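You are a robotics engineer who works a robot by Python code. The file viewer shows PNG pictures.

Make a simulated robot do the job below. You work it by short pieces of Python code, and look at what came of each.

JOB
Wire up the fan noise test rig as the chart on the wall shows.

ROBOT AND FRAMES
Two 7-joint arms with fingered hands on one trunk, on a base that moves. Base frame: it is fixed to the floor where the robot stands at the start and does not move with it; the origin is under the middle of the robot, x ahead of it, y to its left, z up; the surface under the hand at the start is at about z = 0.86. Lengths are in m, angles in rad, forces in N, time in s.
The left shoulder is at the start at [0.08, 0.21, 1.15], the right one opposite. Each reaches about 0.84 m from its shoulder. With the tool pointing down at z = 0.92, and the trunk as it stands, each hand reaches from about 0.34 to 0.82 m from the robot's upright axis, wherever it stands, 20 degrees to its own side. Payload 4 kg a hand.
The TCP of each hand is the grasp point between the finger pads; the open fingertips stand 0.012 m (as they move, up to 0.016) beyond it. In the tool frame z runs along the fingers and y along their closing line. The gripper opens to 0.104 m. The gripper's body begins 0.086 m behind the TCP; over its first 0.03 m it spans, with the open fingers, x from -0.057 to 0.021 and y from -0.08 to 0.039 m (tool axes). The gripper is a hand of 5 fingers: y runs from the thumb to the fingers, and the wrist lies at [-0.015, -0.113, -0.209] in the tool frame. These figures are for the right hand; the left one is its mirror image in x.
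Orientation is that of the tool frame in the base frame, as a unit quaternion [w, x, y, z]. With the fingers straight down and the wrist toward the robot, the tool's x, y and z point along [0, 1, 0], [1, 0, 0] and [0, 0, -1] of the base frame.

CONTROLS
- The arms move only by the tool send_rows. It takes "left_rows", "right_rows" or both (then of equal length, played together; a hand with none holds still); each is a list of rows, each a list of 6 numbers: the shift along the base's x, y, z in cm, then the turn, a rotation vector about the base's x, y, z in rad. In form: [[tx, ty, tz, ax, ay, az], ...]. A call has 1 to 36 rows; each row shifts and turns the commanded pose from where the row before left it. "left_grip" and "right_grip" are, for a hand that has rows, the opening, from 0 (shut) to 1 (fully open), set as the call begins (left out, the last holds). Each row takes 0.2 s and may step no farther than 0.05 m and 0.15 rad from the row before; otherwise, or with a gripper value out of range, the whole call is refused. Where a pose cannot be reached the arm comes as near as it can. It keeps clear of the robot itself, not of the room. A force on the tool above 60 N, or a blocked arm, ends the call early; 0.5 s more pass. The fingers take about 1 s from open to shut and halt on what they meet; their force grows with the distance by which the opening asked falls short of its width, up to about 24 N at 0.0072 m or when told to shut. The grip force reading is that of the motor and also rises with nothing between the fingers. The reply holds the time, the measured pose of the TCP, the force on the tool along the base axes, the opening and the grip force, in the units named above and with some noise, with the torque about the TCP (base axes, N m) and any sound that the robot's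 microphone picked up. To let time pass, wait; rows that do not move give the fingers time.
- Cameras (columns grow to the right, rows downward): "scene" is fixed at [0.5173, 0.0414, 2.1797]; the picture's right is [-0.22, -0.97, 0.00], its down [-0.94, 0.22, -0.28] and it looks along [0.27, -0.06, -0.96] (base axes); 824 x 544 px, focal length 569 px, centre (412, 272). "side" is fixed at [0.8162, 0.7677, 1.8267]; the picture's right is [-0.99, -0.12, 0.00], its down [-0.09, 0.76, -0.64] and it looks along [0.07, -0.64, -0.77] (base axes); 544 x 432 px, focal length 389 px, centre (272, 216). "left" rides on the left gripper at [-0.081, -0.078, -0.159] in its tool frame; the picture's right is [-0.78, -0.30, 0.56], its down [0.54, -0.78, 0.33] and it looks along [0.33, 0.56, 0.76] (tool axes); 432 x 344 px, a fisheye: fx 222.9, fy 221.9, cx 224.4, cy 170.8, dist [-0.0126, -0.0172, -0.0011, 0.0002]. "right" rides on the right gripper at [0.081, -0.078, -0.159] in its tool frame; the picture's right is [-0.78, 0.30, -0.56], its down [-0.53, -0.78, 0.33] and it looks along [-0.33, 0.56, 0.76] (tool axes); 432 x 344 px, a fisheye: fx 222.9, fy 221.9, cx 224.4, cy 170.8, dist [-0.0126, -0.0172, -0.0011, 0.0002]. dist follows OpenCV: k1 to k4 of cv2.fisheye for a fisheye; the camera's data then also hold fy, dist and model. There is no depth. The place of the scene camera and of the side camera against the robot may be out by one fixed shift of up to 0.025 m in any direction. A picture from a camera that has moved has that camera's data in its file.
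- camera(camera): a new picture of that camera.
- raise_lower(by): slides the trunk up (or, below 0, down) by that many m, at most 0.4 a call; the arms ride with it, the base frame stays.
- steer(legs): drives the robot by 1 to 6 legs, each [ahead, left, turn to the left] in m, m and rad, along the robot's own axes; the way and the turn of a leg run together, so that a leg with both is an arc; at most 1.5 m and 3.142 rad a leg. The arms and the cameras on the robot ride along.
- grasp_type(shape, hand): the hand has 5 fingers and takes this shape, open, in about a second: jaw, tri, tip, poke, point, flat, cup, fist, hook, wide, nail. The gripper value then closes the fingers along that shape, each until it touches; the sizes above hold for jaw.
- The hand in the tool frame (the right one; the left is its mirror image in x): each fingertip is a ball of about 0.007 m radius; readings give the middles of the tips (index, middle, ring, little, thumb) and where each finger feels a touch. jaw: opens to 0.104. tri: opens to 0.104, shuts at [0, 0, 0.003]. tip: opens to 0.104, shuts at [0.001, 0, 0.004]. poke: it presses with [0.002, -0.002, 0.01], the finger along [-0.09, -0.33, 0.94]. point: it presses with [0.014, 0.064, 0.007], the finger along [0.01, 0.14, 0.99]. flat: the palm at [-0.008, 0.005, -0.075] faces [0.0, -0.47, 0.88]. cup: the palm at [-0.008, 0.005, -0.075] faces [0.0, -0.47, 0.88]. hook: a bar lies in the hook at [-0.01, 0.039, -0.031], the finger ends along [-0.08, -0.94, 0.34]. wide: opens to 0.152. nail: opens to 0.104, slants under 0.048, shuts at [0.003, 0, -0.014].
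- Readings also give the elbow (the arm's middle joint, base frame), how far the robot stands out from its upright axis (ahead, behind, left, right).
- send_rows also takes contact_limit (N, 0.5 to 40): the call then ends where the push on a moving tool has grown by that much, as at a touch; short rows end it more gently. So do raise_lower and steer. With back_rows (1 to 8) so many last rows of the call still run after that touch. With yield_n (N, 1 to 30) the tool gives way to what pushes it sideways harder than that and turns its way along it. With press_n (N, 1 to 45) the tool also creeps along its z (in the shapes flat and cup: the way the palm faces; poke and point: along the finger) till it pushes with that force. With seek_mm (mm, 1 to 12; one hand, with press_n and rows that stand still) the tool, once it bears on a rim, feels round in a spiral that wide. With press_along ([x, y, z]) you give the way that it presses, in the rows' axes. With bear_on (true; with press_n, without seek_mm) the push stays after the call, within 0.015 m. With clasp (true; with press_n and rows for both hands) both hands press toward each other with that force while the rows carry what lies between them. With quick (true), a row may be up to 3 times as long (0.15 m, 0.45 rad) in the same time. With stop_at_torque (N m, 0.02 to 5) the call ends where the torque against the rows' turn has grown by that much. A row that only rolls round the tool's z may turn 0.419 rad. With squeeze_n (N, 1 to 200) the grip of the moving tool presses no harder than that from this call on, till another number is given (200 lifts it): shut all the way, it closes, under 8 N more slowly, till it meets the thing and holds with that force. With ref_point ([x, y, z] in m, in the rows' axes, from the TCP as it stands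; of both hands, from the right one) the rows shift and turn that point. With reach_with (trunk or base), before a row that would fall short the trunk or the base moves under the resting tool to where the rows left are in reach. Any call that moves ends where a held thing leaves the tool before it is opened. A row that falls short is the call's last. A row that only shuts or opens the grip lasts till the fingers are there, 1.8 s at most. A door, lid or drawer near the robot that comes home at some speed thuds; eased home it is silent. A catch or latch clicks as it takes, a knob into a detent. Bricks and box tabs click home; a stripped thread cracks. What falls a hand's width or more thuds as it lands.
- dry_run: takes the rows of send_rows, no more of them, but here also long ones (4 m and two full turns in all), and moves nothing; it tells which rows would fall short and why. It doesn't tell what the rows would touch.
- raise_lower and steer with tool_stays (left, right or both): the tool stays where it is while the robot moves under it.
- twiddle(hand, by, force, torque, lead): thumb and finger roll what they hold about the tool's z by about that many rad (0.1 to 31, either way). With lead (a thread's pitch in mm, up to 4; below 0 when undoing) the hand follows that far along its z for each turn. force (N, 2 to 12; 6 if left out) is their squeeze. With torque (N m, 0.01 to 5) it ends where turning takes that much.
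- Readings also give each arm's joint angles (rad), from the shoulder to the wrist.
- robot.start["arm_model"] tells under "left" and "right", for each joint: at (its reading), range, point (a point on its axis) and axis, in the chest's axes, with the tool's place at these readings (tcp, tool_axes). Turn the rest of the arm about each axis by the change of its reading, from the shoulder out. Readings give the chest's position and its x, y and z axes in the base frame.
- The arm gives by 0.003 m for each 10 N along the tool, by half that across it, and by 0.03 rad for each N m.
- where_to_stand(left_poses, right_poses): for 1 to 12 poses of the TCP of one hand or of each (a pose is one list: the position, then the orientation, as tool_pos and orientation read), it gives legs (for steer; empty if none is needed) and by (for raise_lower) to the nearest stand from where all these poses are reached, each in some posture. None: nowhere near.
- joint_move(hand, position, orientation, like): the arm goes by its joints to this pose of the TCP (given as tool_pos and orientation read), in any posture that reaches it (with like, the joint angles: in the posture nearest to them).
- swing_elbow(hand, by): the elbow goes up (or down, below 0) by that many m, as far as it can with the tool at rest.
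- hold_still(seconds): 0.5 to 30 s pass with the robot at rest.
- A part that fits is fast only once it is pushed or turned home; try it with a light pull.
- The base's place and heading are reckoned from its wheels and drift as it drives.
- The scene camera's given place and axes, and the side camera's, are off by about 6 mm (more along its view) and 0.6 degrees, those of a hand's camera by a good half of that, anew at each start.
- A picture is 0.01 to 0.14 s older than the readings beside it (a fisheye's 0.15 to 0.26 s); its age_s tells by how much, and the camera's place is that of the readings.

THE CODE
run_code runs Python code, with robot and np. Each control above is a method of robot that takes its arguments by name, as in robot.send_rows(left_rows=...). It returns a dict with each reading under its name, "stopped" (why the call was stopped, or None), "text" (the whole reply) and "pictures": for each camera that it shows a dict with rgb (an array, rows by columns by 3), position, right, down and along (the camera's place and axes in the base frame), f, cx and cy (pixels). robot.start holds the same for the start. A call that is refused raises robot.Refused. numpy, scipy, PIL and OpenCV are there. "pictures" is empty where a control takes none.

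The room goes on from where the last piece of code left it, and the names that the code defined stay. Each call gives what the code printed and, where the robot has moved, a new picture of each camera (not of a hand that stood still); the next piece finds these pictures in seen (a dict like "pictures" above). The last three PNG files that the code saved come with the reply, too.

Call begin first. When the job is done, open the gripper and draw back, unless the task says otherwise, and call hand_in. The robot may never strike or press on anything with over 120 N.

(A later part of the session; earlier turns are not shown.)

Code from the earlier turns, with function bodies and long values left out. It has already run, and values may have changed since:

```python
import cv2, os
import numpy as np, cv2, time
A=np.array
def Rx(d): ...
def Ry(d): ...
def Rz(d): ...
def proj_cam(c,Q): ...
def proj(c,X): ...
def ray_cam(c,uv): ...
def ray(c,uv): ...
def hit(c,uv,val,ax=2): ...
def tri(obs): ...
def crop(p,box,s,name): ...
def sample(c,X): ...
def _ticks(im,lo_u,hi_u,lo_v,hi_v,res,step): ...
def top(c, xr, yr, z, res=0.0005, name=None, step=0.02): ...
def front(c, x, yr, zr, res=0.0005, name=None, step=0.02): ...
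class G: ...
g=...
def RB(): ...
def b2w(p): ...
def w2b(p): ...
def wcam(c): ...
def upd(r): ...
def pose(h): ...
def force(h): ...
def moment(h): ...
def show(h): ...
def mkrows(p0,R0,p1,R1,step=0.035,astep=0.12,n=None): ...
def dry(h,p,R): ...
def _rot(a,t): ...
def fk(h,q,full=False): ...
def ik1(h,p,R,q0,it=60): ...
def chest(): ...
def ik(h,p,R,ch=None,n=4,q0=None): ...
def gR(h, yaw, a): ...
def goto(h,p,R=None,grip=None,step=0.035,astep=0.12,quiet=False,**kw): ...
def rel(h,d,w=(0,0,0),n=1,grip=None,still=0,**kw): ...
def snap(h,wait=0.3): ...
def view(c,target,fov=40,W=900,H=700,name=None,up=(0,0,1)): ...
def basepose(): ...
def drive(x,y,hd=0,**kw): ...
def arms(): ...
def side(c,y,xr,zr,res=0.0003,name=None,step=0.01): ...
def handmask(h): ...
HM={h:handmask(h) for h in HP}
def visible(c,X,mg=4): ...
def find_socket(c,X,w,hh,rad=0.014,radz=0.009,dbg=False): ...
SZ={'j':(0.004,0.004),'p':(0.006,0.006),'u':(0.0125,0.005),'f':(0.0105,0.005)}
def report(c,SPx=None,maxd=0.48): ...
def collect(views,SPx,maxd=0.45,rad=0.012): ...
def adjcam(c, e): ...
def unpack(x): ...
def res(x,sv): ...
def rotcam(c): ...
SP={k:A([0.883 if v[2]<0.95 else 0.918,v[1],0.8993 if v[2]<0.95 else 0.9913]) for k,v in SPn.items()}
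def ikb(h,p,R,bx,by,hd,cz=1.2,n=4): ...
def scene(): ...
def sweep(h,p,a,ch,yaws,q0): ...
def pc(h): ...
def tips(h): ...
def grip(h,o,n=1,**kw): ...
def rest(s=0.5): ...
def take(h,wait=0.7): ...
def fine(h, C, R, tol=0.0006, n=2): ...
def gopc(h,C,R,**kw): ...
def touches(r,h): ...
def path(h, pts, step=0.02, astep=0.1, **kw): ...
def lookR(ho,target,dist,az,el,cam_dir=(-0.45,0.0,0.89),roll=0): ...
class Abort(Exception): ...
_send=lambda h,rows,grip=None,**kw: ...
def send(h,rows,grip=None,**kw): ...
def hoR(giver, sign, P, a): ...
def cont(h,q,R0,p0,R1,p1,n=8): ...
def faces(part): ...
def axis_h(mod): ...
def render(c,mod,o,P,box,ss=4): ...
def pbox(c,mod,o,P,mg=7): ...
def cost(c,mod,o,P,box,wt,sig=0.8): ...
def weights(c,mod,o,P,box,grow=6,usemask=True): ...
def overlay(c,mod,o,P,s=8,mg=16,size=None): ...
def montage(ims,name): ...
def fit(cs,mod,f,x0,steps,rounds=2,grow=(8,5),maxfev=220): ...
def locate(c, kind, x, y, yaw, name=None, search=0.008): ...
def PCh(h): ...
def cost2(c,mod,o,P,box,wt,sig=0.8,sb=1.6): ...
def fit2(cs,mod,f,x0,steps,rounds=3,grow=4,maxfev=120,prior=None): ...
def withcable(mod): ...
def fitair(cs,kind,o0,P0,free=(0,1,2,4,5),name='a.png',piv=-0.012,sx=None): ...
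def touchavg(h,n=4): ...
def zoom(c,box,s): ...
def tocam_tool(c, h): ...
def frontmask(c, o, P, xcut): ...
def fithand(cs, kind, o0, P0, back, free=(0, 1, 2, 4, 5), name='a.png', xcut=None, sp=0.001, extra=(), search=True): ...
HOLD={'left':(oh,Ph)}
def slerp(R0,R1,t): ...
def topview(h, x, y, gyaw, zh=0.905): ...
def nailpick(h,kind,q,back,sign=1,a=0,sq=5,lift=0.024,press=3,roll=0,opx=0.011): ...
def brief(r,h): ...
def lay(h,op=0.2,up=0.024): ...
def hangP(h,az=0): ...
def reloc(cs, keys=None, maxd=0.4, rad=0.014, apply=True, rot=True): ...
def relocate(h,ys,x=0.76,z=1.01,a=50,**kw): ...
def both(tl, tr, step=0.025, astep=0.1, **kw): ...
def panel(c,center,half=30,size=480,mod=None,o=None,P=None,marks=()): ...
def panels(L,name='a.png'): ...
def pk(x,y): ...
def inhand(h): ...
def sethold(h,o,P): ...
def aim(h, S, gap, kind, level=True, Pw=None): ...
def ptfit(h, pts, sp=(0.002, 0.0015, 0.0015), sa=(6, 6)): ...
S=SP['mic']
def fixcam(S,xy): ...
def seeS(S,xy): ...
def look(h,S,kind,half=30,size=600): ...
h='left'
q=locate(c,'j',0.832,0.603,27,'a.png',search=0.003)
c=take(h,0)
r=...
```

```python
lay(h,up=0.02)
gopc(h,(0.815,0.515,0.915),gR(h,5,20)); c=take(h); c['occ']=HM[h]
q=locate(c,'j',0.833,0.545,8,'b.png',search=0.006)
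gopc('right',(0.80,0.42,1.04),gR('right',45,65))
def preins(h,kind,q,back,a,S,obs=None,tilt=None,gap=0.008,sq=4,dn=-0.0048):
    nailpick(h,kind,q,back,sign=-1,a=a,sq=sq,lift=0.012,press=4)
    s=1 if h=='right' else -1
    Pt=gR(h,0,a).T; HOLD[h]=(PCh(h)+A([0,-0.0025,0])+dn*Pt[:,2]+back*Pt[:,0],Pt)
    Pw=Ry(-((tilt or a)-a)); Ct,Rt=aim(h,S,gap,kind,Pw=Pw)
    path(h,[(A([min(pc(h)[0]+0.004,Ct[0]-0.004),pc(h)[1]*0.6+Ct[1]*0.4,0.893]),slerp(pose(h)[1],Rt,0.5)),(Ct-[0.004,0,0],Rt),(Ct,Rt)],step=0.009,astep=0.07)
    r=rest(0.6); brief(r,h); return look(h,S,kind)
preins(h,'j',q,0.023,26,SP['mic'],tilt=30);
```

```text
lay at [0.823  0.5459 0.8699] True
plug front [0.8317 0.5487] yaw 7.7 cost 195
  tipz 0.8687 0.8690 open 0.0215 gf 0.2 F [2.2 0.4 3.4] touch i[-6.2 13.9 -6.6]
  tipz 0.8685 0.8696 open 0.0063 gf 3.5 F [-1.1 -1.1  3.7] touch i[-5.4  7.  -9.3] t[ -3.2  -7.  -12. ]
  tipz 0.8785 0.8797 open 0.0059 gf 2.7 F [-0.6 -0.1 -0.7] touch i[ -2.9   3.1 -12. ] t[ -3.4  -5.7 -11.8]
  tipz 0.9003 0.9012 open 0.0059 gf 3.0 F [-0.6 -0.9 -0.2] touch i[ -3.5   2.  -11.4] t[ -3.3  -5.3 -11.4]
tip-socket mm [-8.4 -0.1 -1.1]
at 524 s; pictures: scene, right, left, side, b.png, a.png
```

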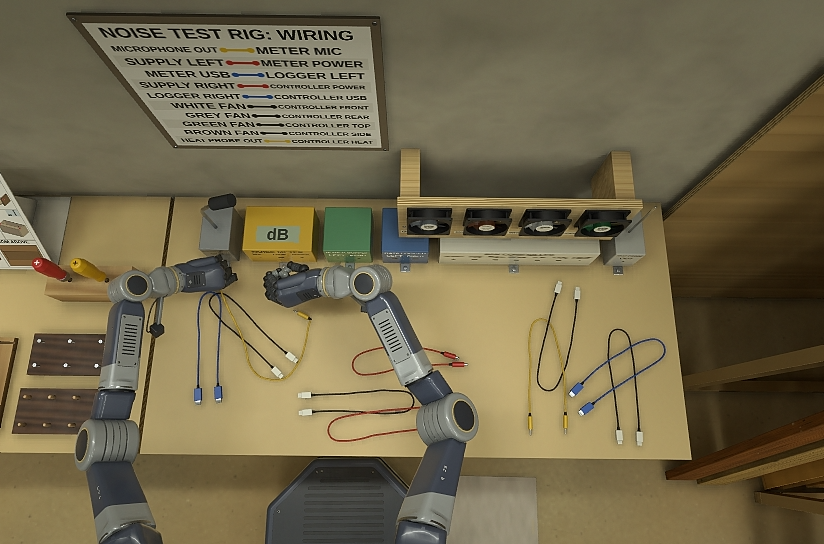

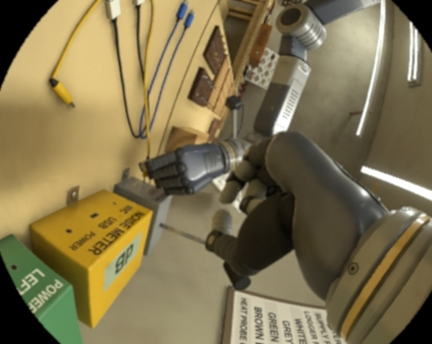

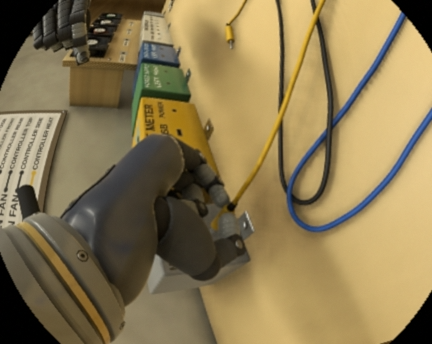

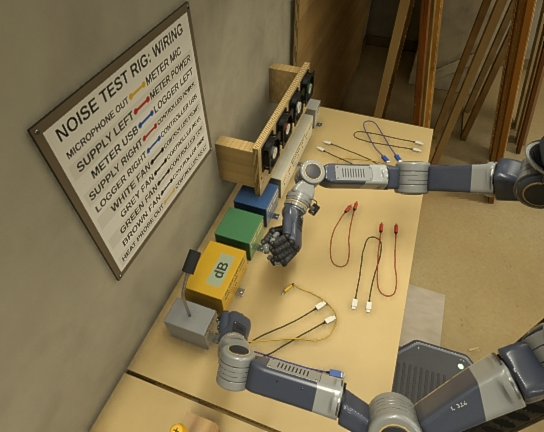

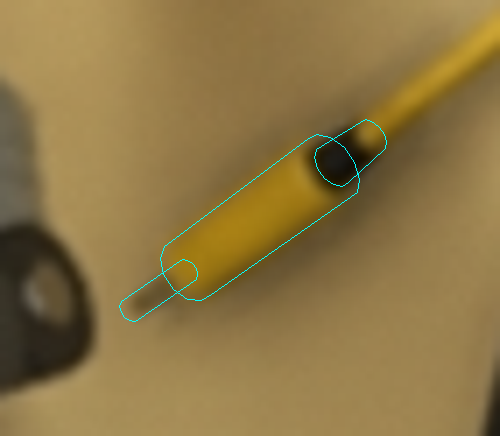

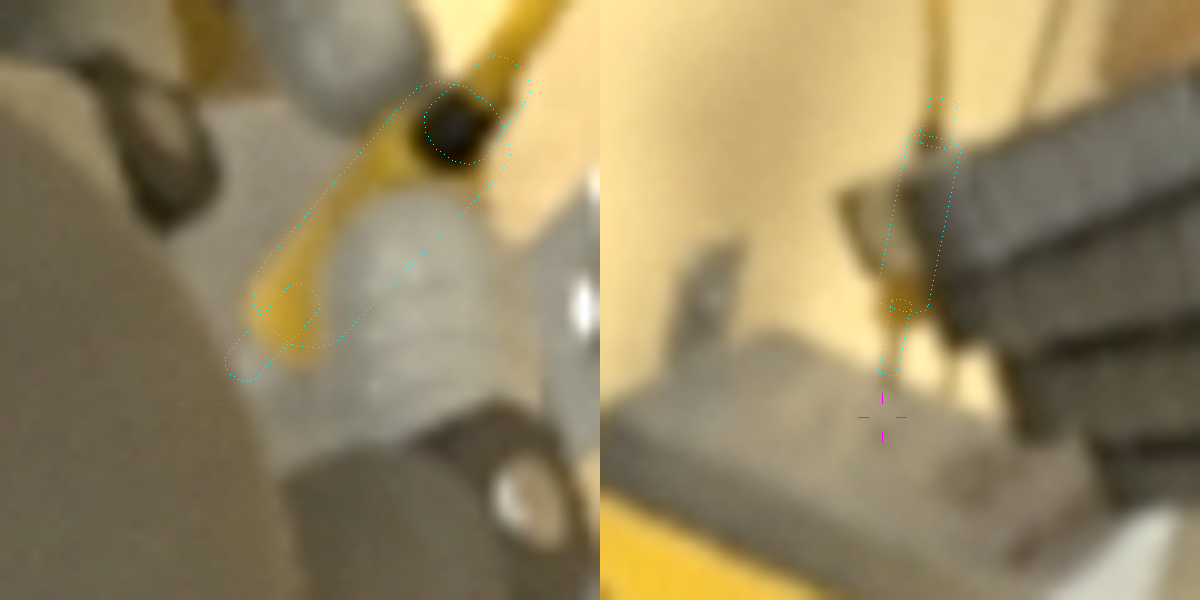

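```python
Sm=SP['mic']+A([0,0,-0.0007])
fixcam(Sm,(880,437))
ptfit('left',[(0.012,(247,369)),(-0.0305,(452,130)),(0.0125,(887,388)),(-0.033,(930,135))],sp=(0.0015,0.002,0.002))
Ct,Rt=aim(h,Sm,0.003,'j',level=False); print(Ct-pc(h)); 
rel(h,Ct-pc(h),n=2); fine(h,Ct,Rt,n=1,tol=0.0004)
look(h,Sm,'j'); os.replace('a.png','b.png')
r=rel(h,[0.009,0,0],n=9,contact_limit=2.0); brief(r,h); rest(0.5)
look(h,Sm,'j');
```

```text
pt fit shift [0.7 0.1 0.2] pitch,yaw [0.8 0.9] res px [ 0.1 -0.   0.7 -0.4  0.2  0.4  1.   1.1]
[ 0.0048 -0.0006  0.0006]
tip-socket mm [-2.6  1.  -1.8]
  tipz 0.8993 0.9008 open 0.0049 gf 2.7 F [-0.6 -0.5 -0.3] touch i[-1.9  3.2 -8.9] t[-1.9 -6.8 -9.9] stopped in row 9 (left hand): the force on the tool changed by as much as was asked; the commanded pose now lies on the row's line, as far along as the tool got
tip-socket mm [ 2.8  0.3 -0.8]
at 530 s; pictures: scene, left, side, b.png, a.png
```

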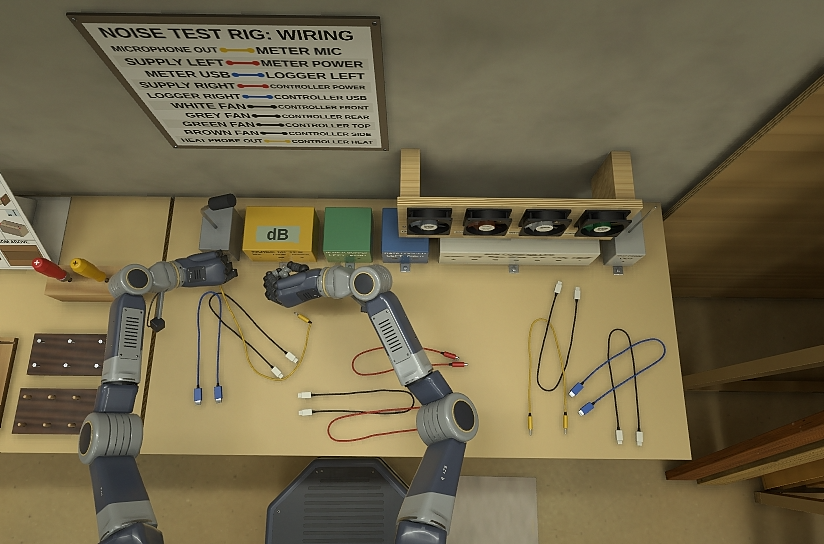

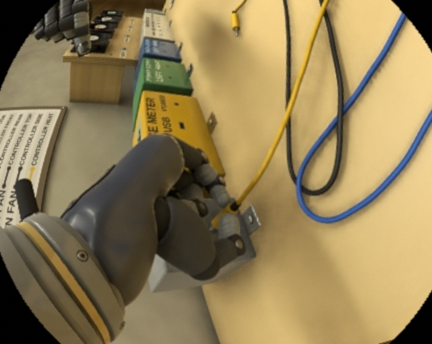

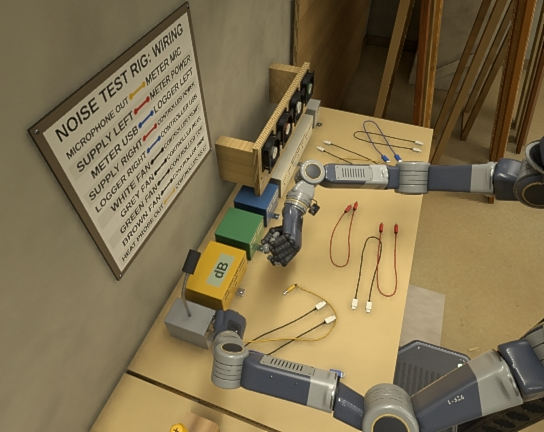

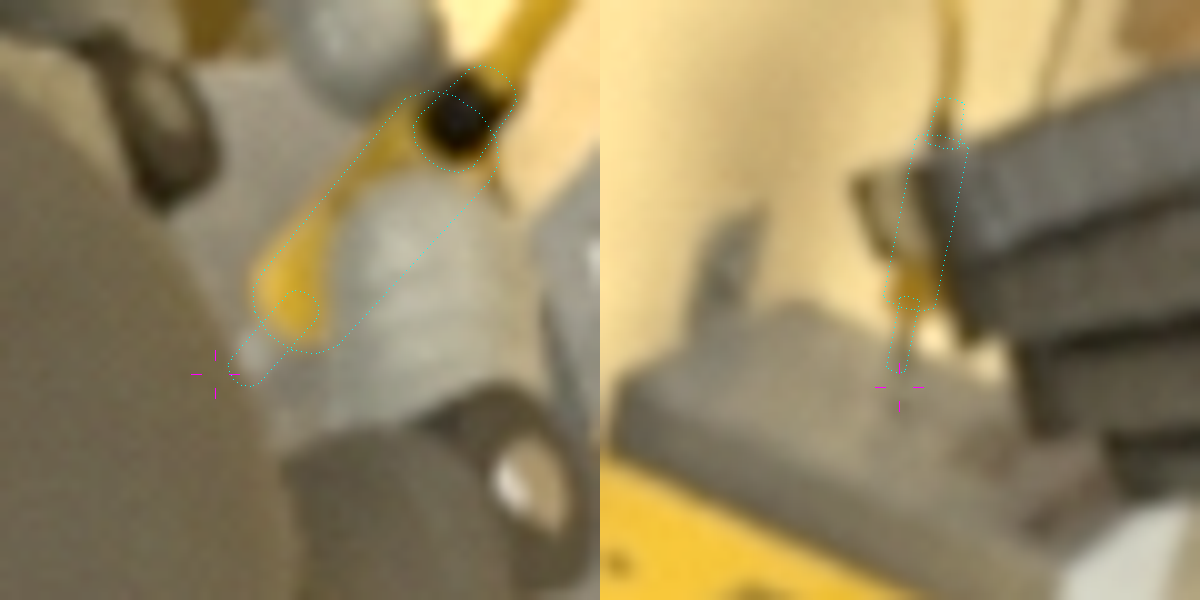

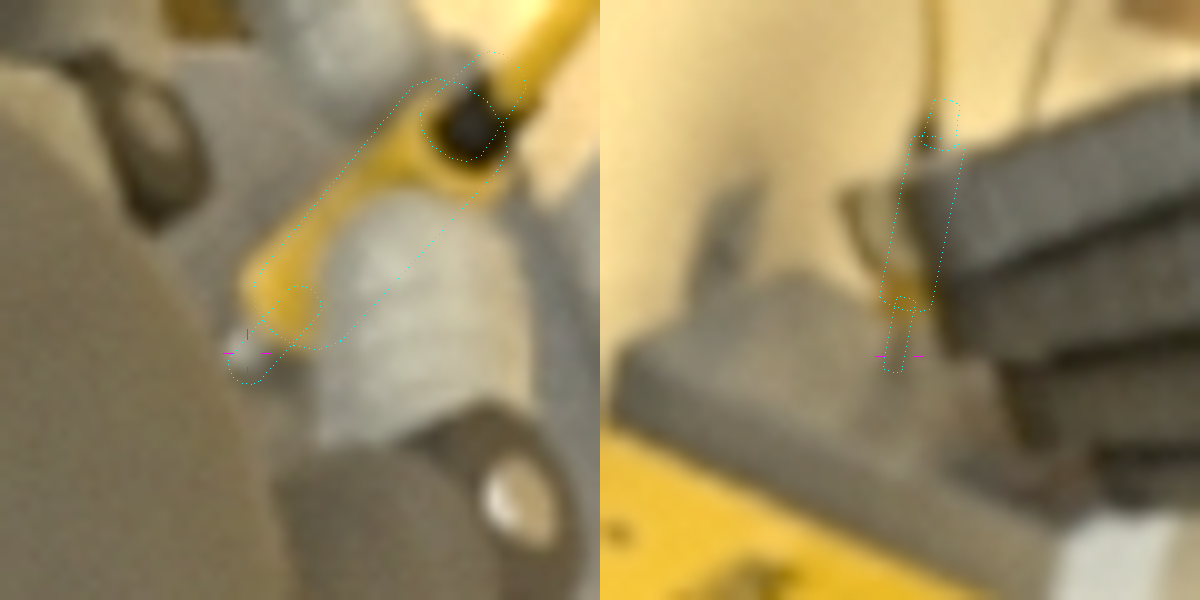

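```python
def panel2(c,center,half=16,size=600,marks=(),mod=None,o=None,P=None):
    c2=dict(c); u,v=np.round(proj(c,center)).astype(int); a=c['rgb'].astype(float); w=a[max(0,v-7):v+8,max(0,u-7):u+8]
    lo,hi=np.percentile(w,1)*0.8,np.percentile(w,97)*1.15
    c2['rgb']=(255*np.clip((a-lo)/(hi-lo),0,1)**1.25).astype(np.uint8)
    im,info=panel(c2,center,half,size,mod,o,P,marks); return im,(c,)+info[1:]
gopc('right',(0.815,0.50,0.985),gR('right',45,62),step=0.015)
def avgtake(h,n=3,wait=0.7):
    c=take(h,wait); c['rgb']=np.mean([c['rgb']]+[snap(h,0)['rgb'] for i in range(n-1)],0).astype(np.uint8); return c
cr=avgtake('right'); co=avgtake('left',3,0)
panels([panel2(co,Sm,18,600,[Sm]),panel2(cr,Sm,18,600,[Sm])]); brief(rest(0.5),'left')
```

```text
tipz 0.9003 0.9018 open 0.0047 gf 2.7 F [-2.1 -1.  -0.2] touch i[-2.3  3.2 -8.2] t[ -2.1  -6.7 -10.1]
at 533 s; pictures: scene, right, side, a.png
```

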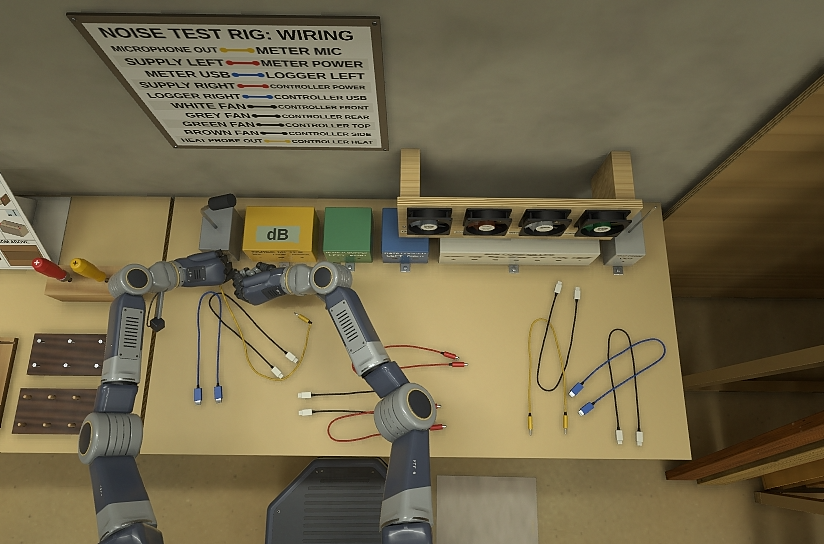

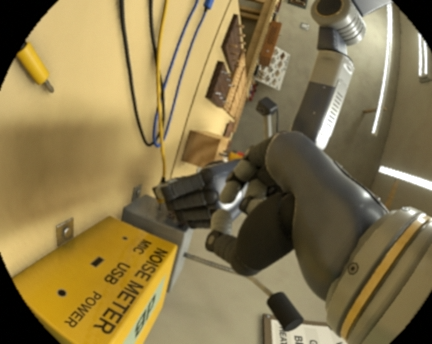

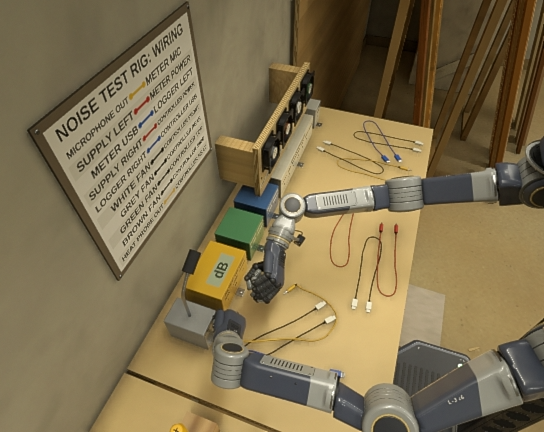

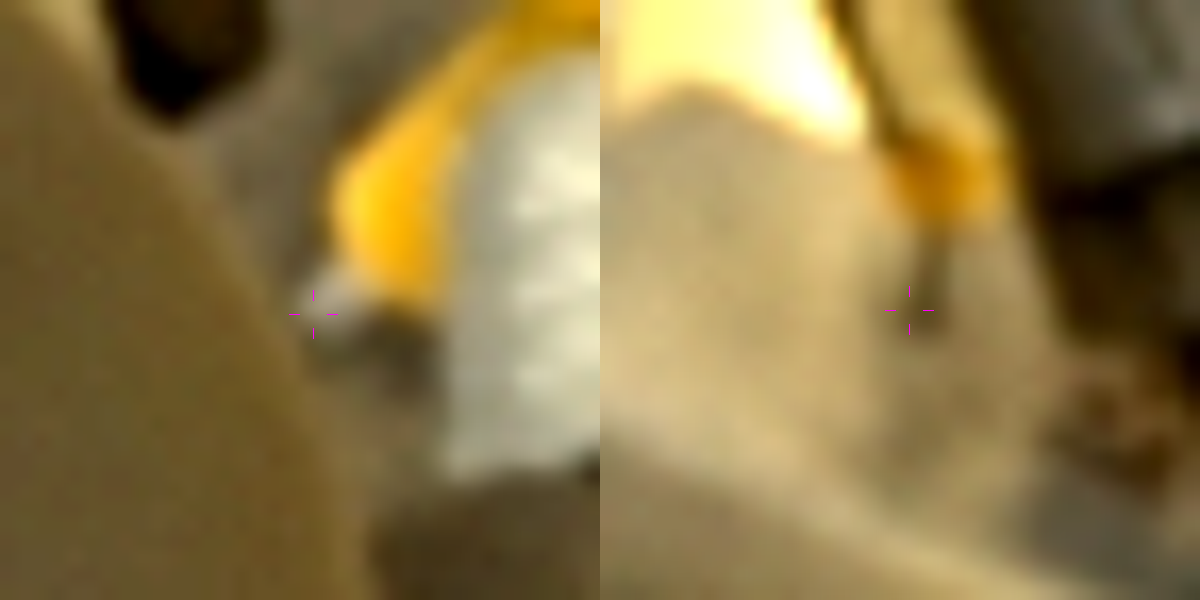

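```python
p0=pc(h); r=rel(h,[0.0005,0,0.003],n=3,still=2); brief(r,h); print(pc(h)-p0)
co1=avgtake('left',3,0.5)
r=rel(h,[0.005,0,0],n=8,contact_limit=2.5); brief(r,h); print(pc(h)-p0)
cr=avgtake('right'); co=avgtake('left',3,0); print(pc(h)-p0)
panels([panel2(co1,Sm,18,500,[Sm]),panel2(co,Sm,18,500,[Sm]),panel2(cr,Sm,18,500,[Sm])])
```

```text
tipz 0.9028 0.9043 open 0.0048 gf 3.0 F [ 0.1 -0.3 -1.3] touch i[-4.6  2.8 -7. ] t[-2.4 -6.7 -6.3]
[0.0009 0.0006 0.0025]
  tipz 0.9043 0.9059 open 0.0010 gf 3.8 F [0.9 0.2 0.8] touch - stopped in row 8 (left hand): the force on the tool changed by as much as was asked; the commanded pose now lies on the row's line, as far along as the tool got
[ 0.0035 -0.0001  0.0033]
[ 0.0038 -0.0004  0.0029]
at 539 s; pictures: scene, left, side, a.png
```

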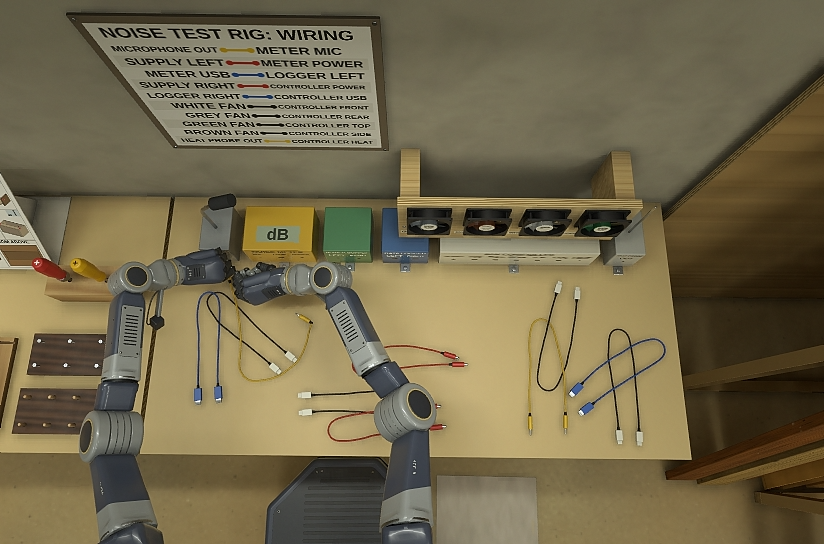

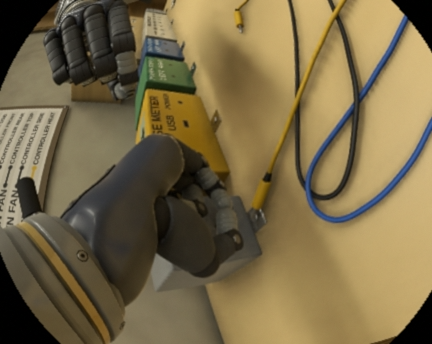

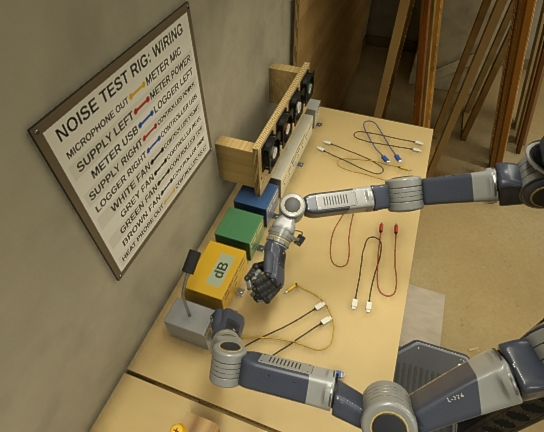

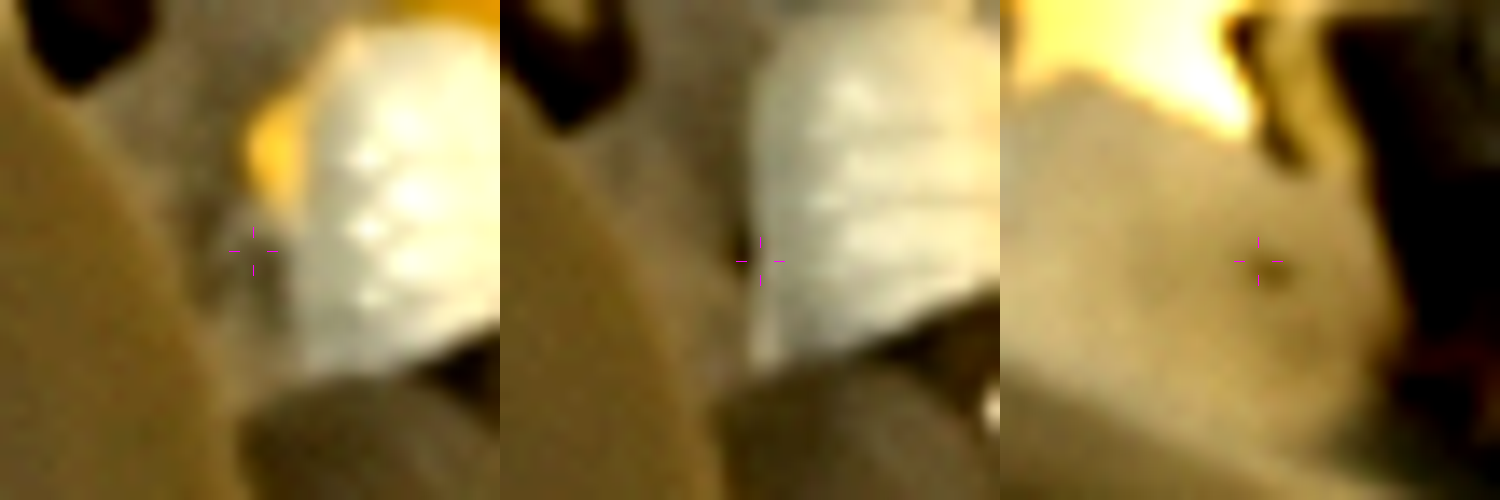

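```python
def clear(h):
    try: grip(h,0.2,4)
    except Abort: grip(h,0.2,4)
clear(h)
gopc('right',(0.78,0.36,1.04),gR('right',45,65))
gopc(h,(0.825,0.595,0.915),gR(h,0,30)); gopc(h,(0.825,0.565,0.915),gR(h,0,22)); c=take(h); c['occ']=HM[h]
top(c,(0.76,0.88),(0.54,0.66),0.8655,0.00025,'b.png',0.01)
```

```text
at 545 s; pictures: scene, right, left, side, b.png
```

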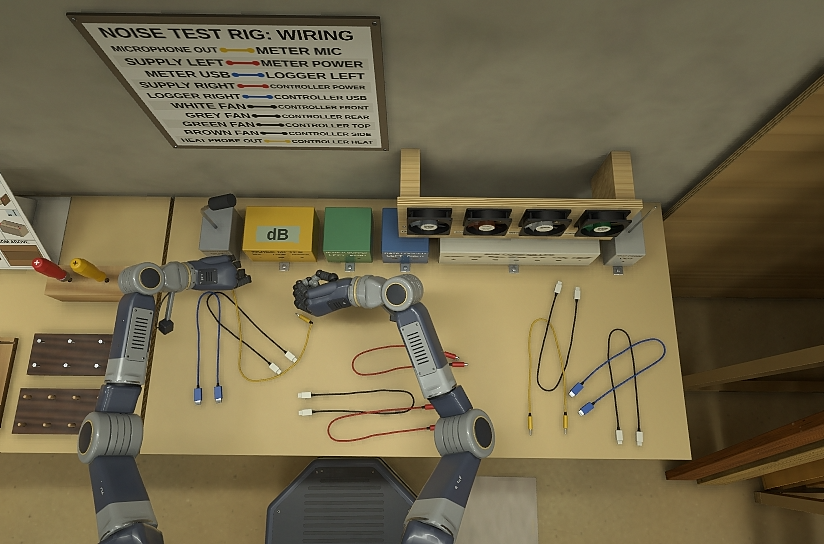

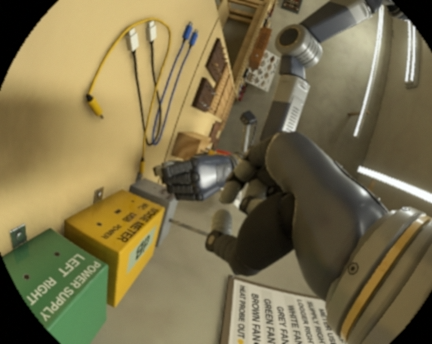

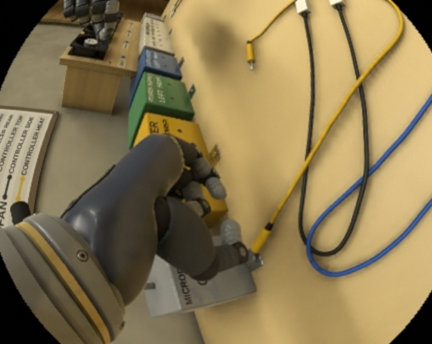

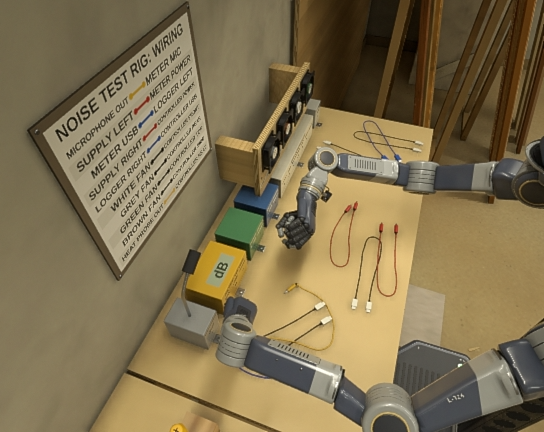

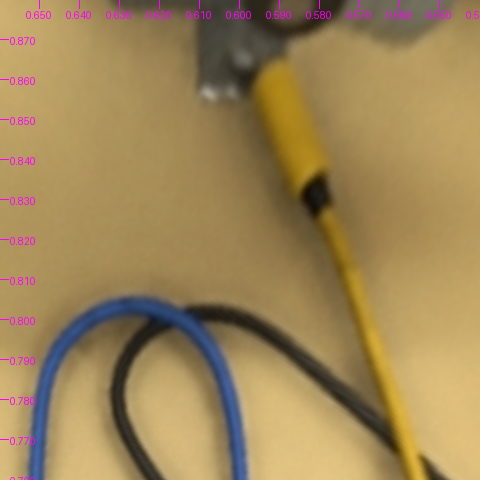

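```python
q=locate(c,'j',0.861,0.592,20,'b.png',search=0.003)
nailpick(h,'j',q,0.022,sign=-1,a=36,sq=10,lift=0.010,press=6)
r=path(h,[(A([0.81,0.545,0.88]),gR(h,5,36))],step=0.01,astep=0.06); brief(r,h)
for s in (10,14): r=grip(h,0,4,squeeze_n=s); brief(r,h)
c=take(h,0.5); crop(c,(190,170,270,250),6,'a.png'); print(touchavg(h)[:2])
```

```text
plug front [0.8595 0.593 ] yaw 22.4 cost 305
  tipz 0.8679 0.8700 open 0.0213 gf 0.1 F [-0.3  0.   6.2] touch i[-5.7 14.2 -6.4] t[ -7.9 -13.   -7.9]
  tipz 0.8679 0.8699 open 0.0075 gf 9.7 F [ 0.6 -1.9  4.3] touch i[-3.2  3.4 -8.9] t[-1.2 -5.1 -9.1]
  tipz 0.8728 0.8742 open 0.0067 gf 4.5 F [0.  0.8 0.6] touch i[ -3.4   4.  -11. ] t[ -2.5  -6.  -10.9]
  tipz 0.8795 0.8808 open 0.0067 gf 4.6 F [ 0.1 -0.2 -0.1] touch i[ -2.5   4.1 -10.6] t[ -1.7  -6.4 -11. ]
  tipz 0.8794 0.8806 open 0.0067 gf 4.9 F [-0.2  0.9  0.7] touch i[ -3.3   4.4 -10.6] t[ -2.2  -6.3 -10.5]
  tipz 0.8794 0.8812 open 0.0053 gf 6.1 F [ 0.6 -0.4 -0.7] touch i[-2.1  2.1 -8.8] t[ -1.6  -6.3 -10. ]
(array([[-0.0011,  0.0029, -0.009 ],
       [-0.0011, -0.0057, -0.01  ]]), array([[-0.0041,  0.009 , -0.0143],
       [-0.0027, -0.0123, -0.0156]]))
at 562 s; pictures: scene, left, side, b.png, a.png
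```

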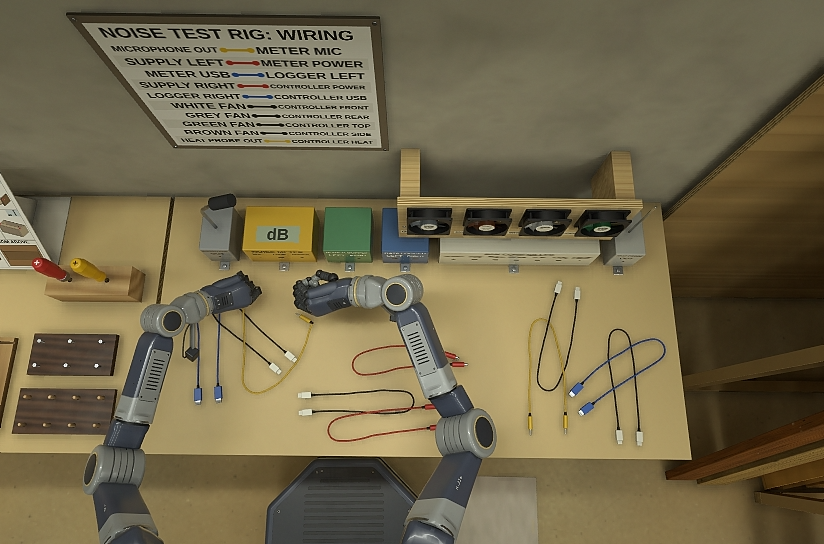

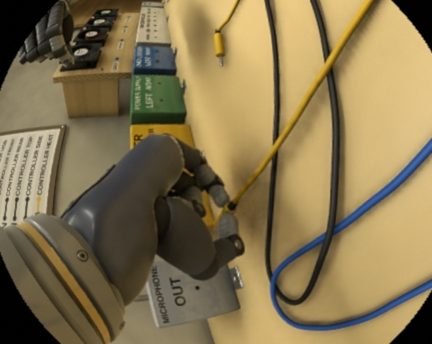

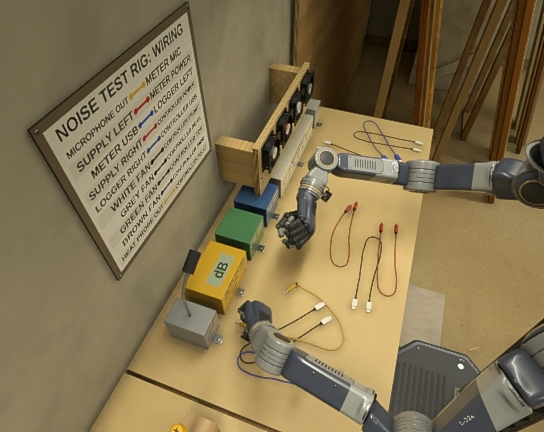

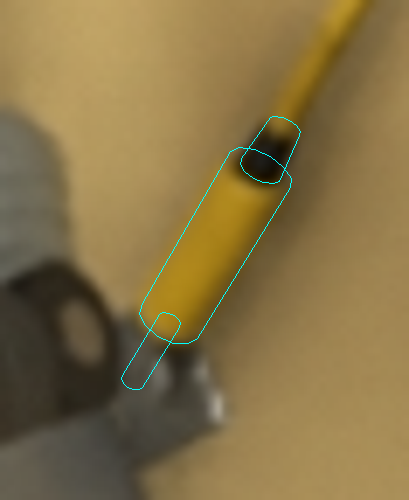

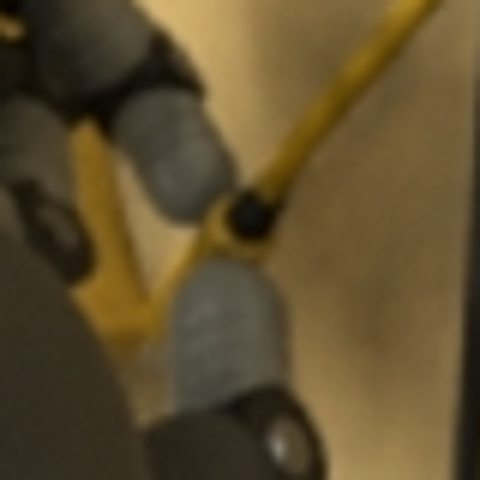

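```python
lay(h,up=0.03)
ch=(A([0,0,1.2]),np.eye(3)); H=A([0.50,0.03,1.02])
qr=[0.6,1.2,-1.3,1.6,1.1,-1.3,0.0]; ql=[0.7,1.1,-1.15,1.4,1.4,-1.1,-1.5]
out=[]
t0=time.time()
for roll in (-50,-75,-100):
  for pitch in (-60,-30,0,30,60,90):
    for yaw in (-50,-25,0,25,50):
        P=Rz(yaw)@Ry(pitch)@Rx(roll)
        RG,RR=hoR('right',-1,P,40)
        wG=RG@A([-0.015,-0.113,-0.2]); wR=RR@A([0.015,-0.113,-0.2])
        if wG[1]>-0.03 or wR[1]<0.03 or wG[0]>0.05 or wR[0]>0.05 or min(wG[2],wR[2])<-0.09: continue
        a1=cont('right',qr,gR('right',-40,0),A([0.55,-0.05,1.0]),RG,H,n=5); a2=cont('left',ql,gR('left',0,40),A([0.6,0.2,1.0]),RR,H,n=5)
        print(roll,pitch,yaw,a1,a2,wG.round(2),wR.round(2))
print(time.time()-t0)
```

```text
lay at [0.8104 0.545  0.8675] True
-50 90 0 (0.59, array([ 1. , -0.4, -1.3,  1.9, -0.5, -0.2,  1.6]), [[-0.01, -0.12, 0.93], [0.28, -0.06, 1.01]]) (0.67, array([ 0.7,  1.1, -1.1,  1.4,  1.8, -1.3,  0.1]), [[0.28, 0.38, 1.04], [0.52, 0.23, 1.14]]) [-0.22 -0.08 -0.02] [0.02 0.2  0.12]
-50 90 25 (0.69, array([ 0.8,  0. , -1.1,  1.9,  0.9, -0.5,  0.7]), [[0.07, -0.22, 0.9], [0.34, -0.14, 1.01]]) (0.81, array([ 0.8,  0.9, -1.1,  1.8,  1.3, -1.1,  0.6]), [[0.22, 0.38, 1.0], [0.43, 0.22, 1.14]]) [-0.16 -0.16 -0.02] [-0.07  0.19  0.12]
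-50 90 50 (0.79, array([ 0.7,  0.4, -1. ,  1.6,  1.6, -0.8,  0.3]), [[0.16, -0.3, 0.91], [0.42, -0.2, 1.01]]) (0.52, array([ 0.8,  0.6, -1.1,  2. ,  0.6, -1.2,  1.1]), [[0.19, 0.33, 0.95], [0.36, 0.18, 1.14]]) [-0.08 -0.22 -0.02] [-0.14  0.14  0.12]
-75 90 -25 (0.59, array([ 1. , -0.4, -1.3,  1.9, -0.5, -0.2,  1.6]), [[-0.01, -0.12, 0.93], [0.28, -0.06, 1.01]]) (0.67, array([ 0.7,  1.1, -1.1,  1.4,  1.8, -1.3,  0.1]), [[0.28, 0.38, 1.04], [0.52, 0.23, 1.14]]) [-0.22 -0.08 -0.02] [0.02 0.2  0.12]
-75 90 0 (0.69, array([ 0.8,  0. , -1.1,  1.9,  0.9, -0.5,  0.7]), [[0.07, -0.22, 0.9], [0.34, -0.14, 1.01]]) (0.81, array([ 0.8,  0.9, -1.1,  1.8,  1.3, -1.1,  0.6]), [[0.22, 0.38, 1.0], [0.43, 0.22, 1.14]]) [-0.16 -0.16 -0.02] [-0.07  0.19  0.12]
-75 90 25 (0.79, array([ 0.7,  0.4, -1. ,  1.6,  1.6, -0.8,  0.3]), [[0.16, -0.3, 0.91], [0.42, -0.2, 1.01]]) (0.52, array([ 0.8,  0.6, -1.1,  2. ,  0.6, -1.2,  1.1]), [[0.19, 0.33, 0.95], [0.36, 0.18, 1.14]]) [-0.08 -0.22 -0.02] [-0.14  0.14  0.12]
-75 90 50 (0.73, array([ 0.4,  0.7, -0.9,  1.2,  2. , -1.2,  0.1]), [[0.25, -0.31, 0.96], [0.53, -0.21, 1.01]]) (0.41, array([ 0.4,  0.4, -0.9,  2.2, -0.1, -1.4,  1.6]), [[0.18, 0.26, 0.92], [0.31, 0.1, 1.14]]) [ 0.02 -0.23 -0.02] [-0.19  0.07  0.12]
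-100 30 -50 (0.46, array([ 1.4,  0.2, -2. ,  1.7,  0.7,  0.4, -0. ]), [[0.08, -0.28, 0.9], [0.31, -0.1, 0.95]]) (0.51, array([ 0.6,  0.6, -0.8,  1.2,  2.4, -1.3, -1.1]), [[0.2, 0.3, 0.94], [0.5, 0.26, 0.96]]) [-0.18 -0.12 -0.07] [-0.    0.22 -0.06]
-100 30 -25 (0.62, array([ 0.7,  0.1, -1. ,  1.6,  2.2, -0.6, -1.4]), [[0.1, -0.25, 0.9], [0.38, -0.16, 0.95]]) (0.75, array([ 0.9,  0.2, -0.9,  1.6,  2.1, -1. , -1.1]), [[0.11, 0.26, 0.9], [0.4, 0.24, 0.96]]) [-0.11 -0.19 -0.07] [-0.1   0.2  -0.06]
-100 30 0 (0.55, array([ 0.4,  0.5, -0.7,  1.3,  2.3, -1.1, -1.2]), [[0.19, -0.28, 0.92], [0.48, -0.2, 0.95]]) (0.75, array([ 1.1, -0.3, -1. ,  1.8,  1.8, -0.7, -1.3]), [[0.03, 0.13, 0.91], [0.32, 0.18, 0.96]]) [-0.03 -0.22 -0.07] [-0.17  0.14 -0.06]
-100 60 -50 (0.62, array([ 0.6, -0.2, -1.1,  1.8,  1. ,  0.2, -0.1]), [[0.03, -0.2, 0.9], [0.29, -0.07, 0.97]]) (0.72, array([ 0.8,  0.8, -1. ,  1.4,  2. , -1.2, -0.5]), [[0.22, 0.35, 0.97], [0.49, 0.27, 1.06]]) [-0.2  -0.09 -0.05] [-0.01  0.23  0.03]
-100 60 -25 (0.78, array([ 0.9,  0. , -1.2,  1.7,  1.8, -0.4, -0.5]), [[0.07, -0.23, 0.9], [0.35, -0.15, 0.97]]) (0.77, array([ 1. ,  0.4, -1.1,  1.8,  1.5, -0.8, -0.1]), [[0.13, 0.32, 0.93], [0.4, 0.24, 1.06]]) [-0.14 -0.17 -0.05] [-0.1   0.2   0.03]
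-100 60 0 (0.82, array([ 0.6,  0.4, -0.9,  1.5,  2. , -0.9, -0.5]), [[0.16, -0.28, 0.91], [0.44, -0.2, 0.97]]) (0.5, array([ 1.1, -0. , -1.1,  2.1,  0.7, -0.7,  0.2]), [[0.06, 0.19, 0.9], [0.32, 0.18, 1.06]]) [-0.06 -0.22 -0.05] [-0.18  0.14  0.03]
-100 60 25 (0.61, array([ 0.3,  0.7, -0.7,  1. ,  2.3, -1.3, -0.6]), [[0.26, -0.29, 0.96], [0.54, -0.2, 0.97]]) (0.45, array([ 1.1, -0.6, -1.3,  2.1, -0.3, -0.4,  0.5]), [[-0.01, 0.07, 0.95], [0.27, 0.09, 1.06]]) [ 0.04 -0.22 -0.05] [-0.22  0.05  0.03]
-100 90 -50 (0.59, array([ 1. , -0.4, -1.3,  1.9, -0.5, -0.2,  1.6]), [[-0.01, -0.12, 0.93], [0.28, -0.06, 1.01]]) (0.67, array([ 0.7,  1.1, -1.1,  1.4,  1.8, -1.3,  0.1]), [[0.28, 0.38, 1.04], [0.52, 0.23, 1.14]]) [-0.22 -0.08 -0.02] [0.02 0.2  0.12]
-100 90 -25 (0.69, array([ 0.8,  0. , -1.1,  1.9,  0.9, -0.5,  0.7]), [[0.07, -0.22, 0.9], [0.34, -0.14, 1.01]]) (0.81, array([ 0.8,  0.9, -1.1,  1.8,  1.3, -1.1,  0.6]), [[0.22, 0.38, 1.0], [0.43, 0.22, 1.14]]) [-0.16 -0.16 -0.02] [-0.07  0.19  0.12]
-100 90 0 (0.79, array([ 0.7,  0.4, -1. ,  1.6,  1.6, -0.8,  0.3]), [[0.16, -0.3, 0.91], [0.42, -0.2, 1.01]]) (0.52, array([ 0.8,  0.6, -1.1,  2. ,  0.6, -1.2,  1.1]), [[0.19, 0.33, 0.95], [0.36, 0.18, 1.14]]) [-0.08 -0.22 -0.02] [-0.14  0.14  0.12]
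-100 90 25 (0.73, array([ 0.4,  0.7, -0.9,  1.2,  2. , -1.2,  0.1]), [[0.25, -0.31, 0.96], [0.53, -0.21, 1.01]]) (0.41, array([ 0.4,  0.4, -0.9,  2.2, -0.1, -1.4,  1.6]), [[0.18, 0.26, 0.92], [0.31, 0.1, 1.14]]) [ 0.02 -0.23 -0.02] [-0.19  0.07  0.12]
1.3752727508544922
at 567 s; pictures: scene, left, side
```

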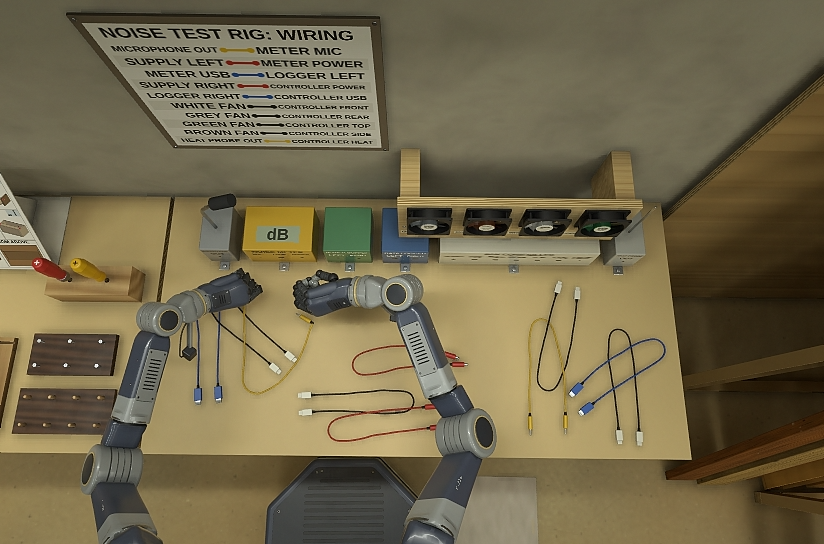

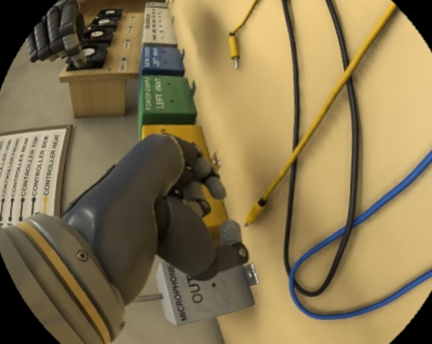

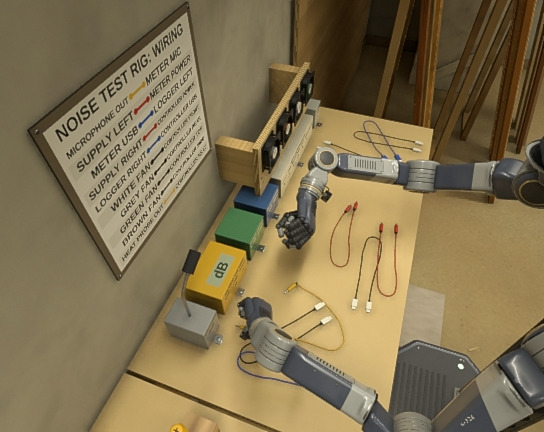

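```python
gopc(h,(0.80,0.575,0.955),gR(h,0,40))
def meas():
    c=take(h,0.6); Y,s=find_socket(c,SP['mic'],*SZ['j'],rad=0.006,radz=0.006); return pc(h),Y-SP['mic']
p0,e0=meas()
for d in [(0,0,0),(0,0,0),(0,0,.5),(0,0,.5),(0,0,.5),(0,0,-.5),(0,0,-.5),(0,0,-.5),(0,.5,0),(0,.5,0),(0,.5,0),(0,-.5,0),(0,-.5,0),(0,-.5,0),(3,0,0),(-3,0,0)]:
    rel(h,A(d)*1e-3); p1,e1=meas(); print(d,'read',((p1-p0)*1e3).round(1),'true',((p1-p0-(e1-e0))*1e3).round(1),'socket off',(e1*1e3).round(1))
```

```text
(0, 0, 0) read [ 0.  -0.1 -0.2] true [ 0.  -0.5 -0.8] socket off [ 0.  -0.2 -0.7]
(0, 0, 0) read [ 0.  -0.1 -0.2] true [ 0.  -0.4 -0.8] socket off [ 0.  -0.2 -0.8]
(0, 0, 0.5) read [1.4 1.5 0.6] true [ 1.4  2.1 -0.8] socket off [ 0.  -1.2  0. ]
(0, 0, 0.5) read [1.4 1.5 0.6] true [ 1.4  2.1 -0.7] socket off [ 0.  -1.2 -0. ]
(0, 0, 0.5) read [1.4 1.5 0.5] true [ 1.4  2.1 -0.8] socket off [ 0.  -1.2 -0. ]
(0, 0, -0.5) read [0.  0.8 1.8] true [ 0.   1.  -0.4] socket off [ 0.  -0.7  0.8]
(0, 0, -0.5) read [0.  0.7 1.9] true [ 0.   0.9 -0.3] socket off [ 0.  -0.7  0.8]
(0, 0, -0.5) read [ 0.4  0.1 -0.1] true [ 0.4 -0.9 -2.1] socket off [0.  0.5 0.6]
(0, 0.5, 0) read [-0.6 -0.9  0.7] true [-0.6 -0.9 -1.4] socket off [ 0.  -0.5  0.7]
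(0, 0.5, 0) read [-0.7  1.7  3.2] true [-0.7  1.5  0.4] socket off [ 0.  -0.3  1.5]
(0, 0.5, 0) read [-0.5  1.   1.4] true [-0.5  0.6  0.1] socket off [ 0.  -0.2 -0. ]
(0, -0.5, 0) read [-0.2  0.7  0.6] true [-0.2  0.4 -0.8] socket off [ 0.  -0.2  0. ]
(0, -0.5, 0) read [-0.2  0.7  0.6] true [-0.2  0.4 -0.8] socket off [ 0.  -0.2  0.1]
(0, -0.5, 0) read [-1.6  0.5  0.9] true [-1.6  0.4 -0.4] socket off [ 0.  -0.5 -0. ]
(3, 0, 0) read [1.6 1.8 2. ] true [1.6 0.9 0.8] socket off [ 0.   0.3 -0.2]
(-3, 0, 0) read [0.8 1.5 2.1] true [ 0.8  2.  -0.2] socket off [ 0. -1.  1.]
at 585 s; pictures: scene, left, side
```

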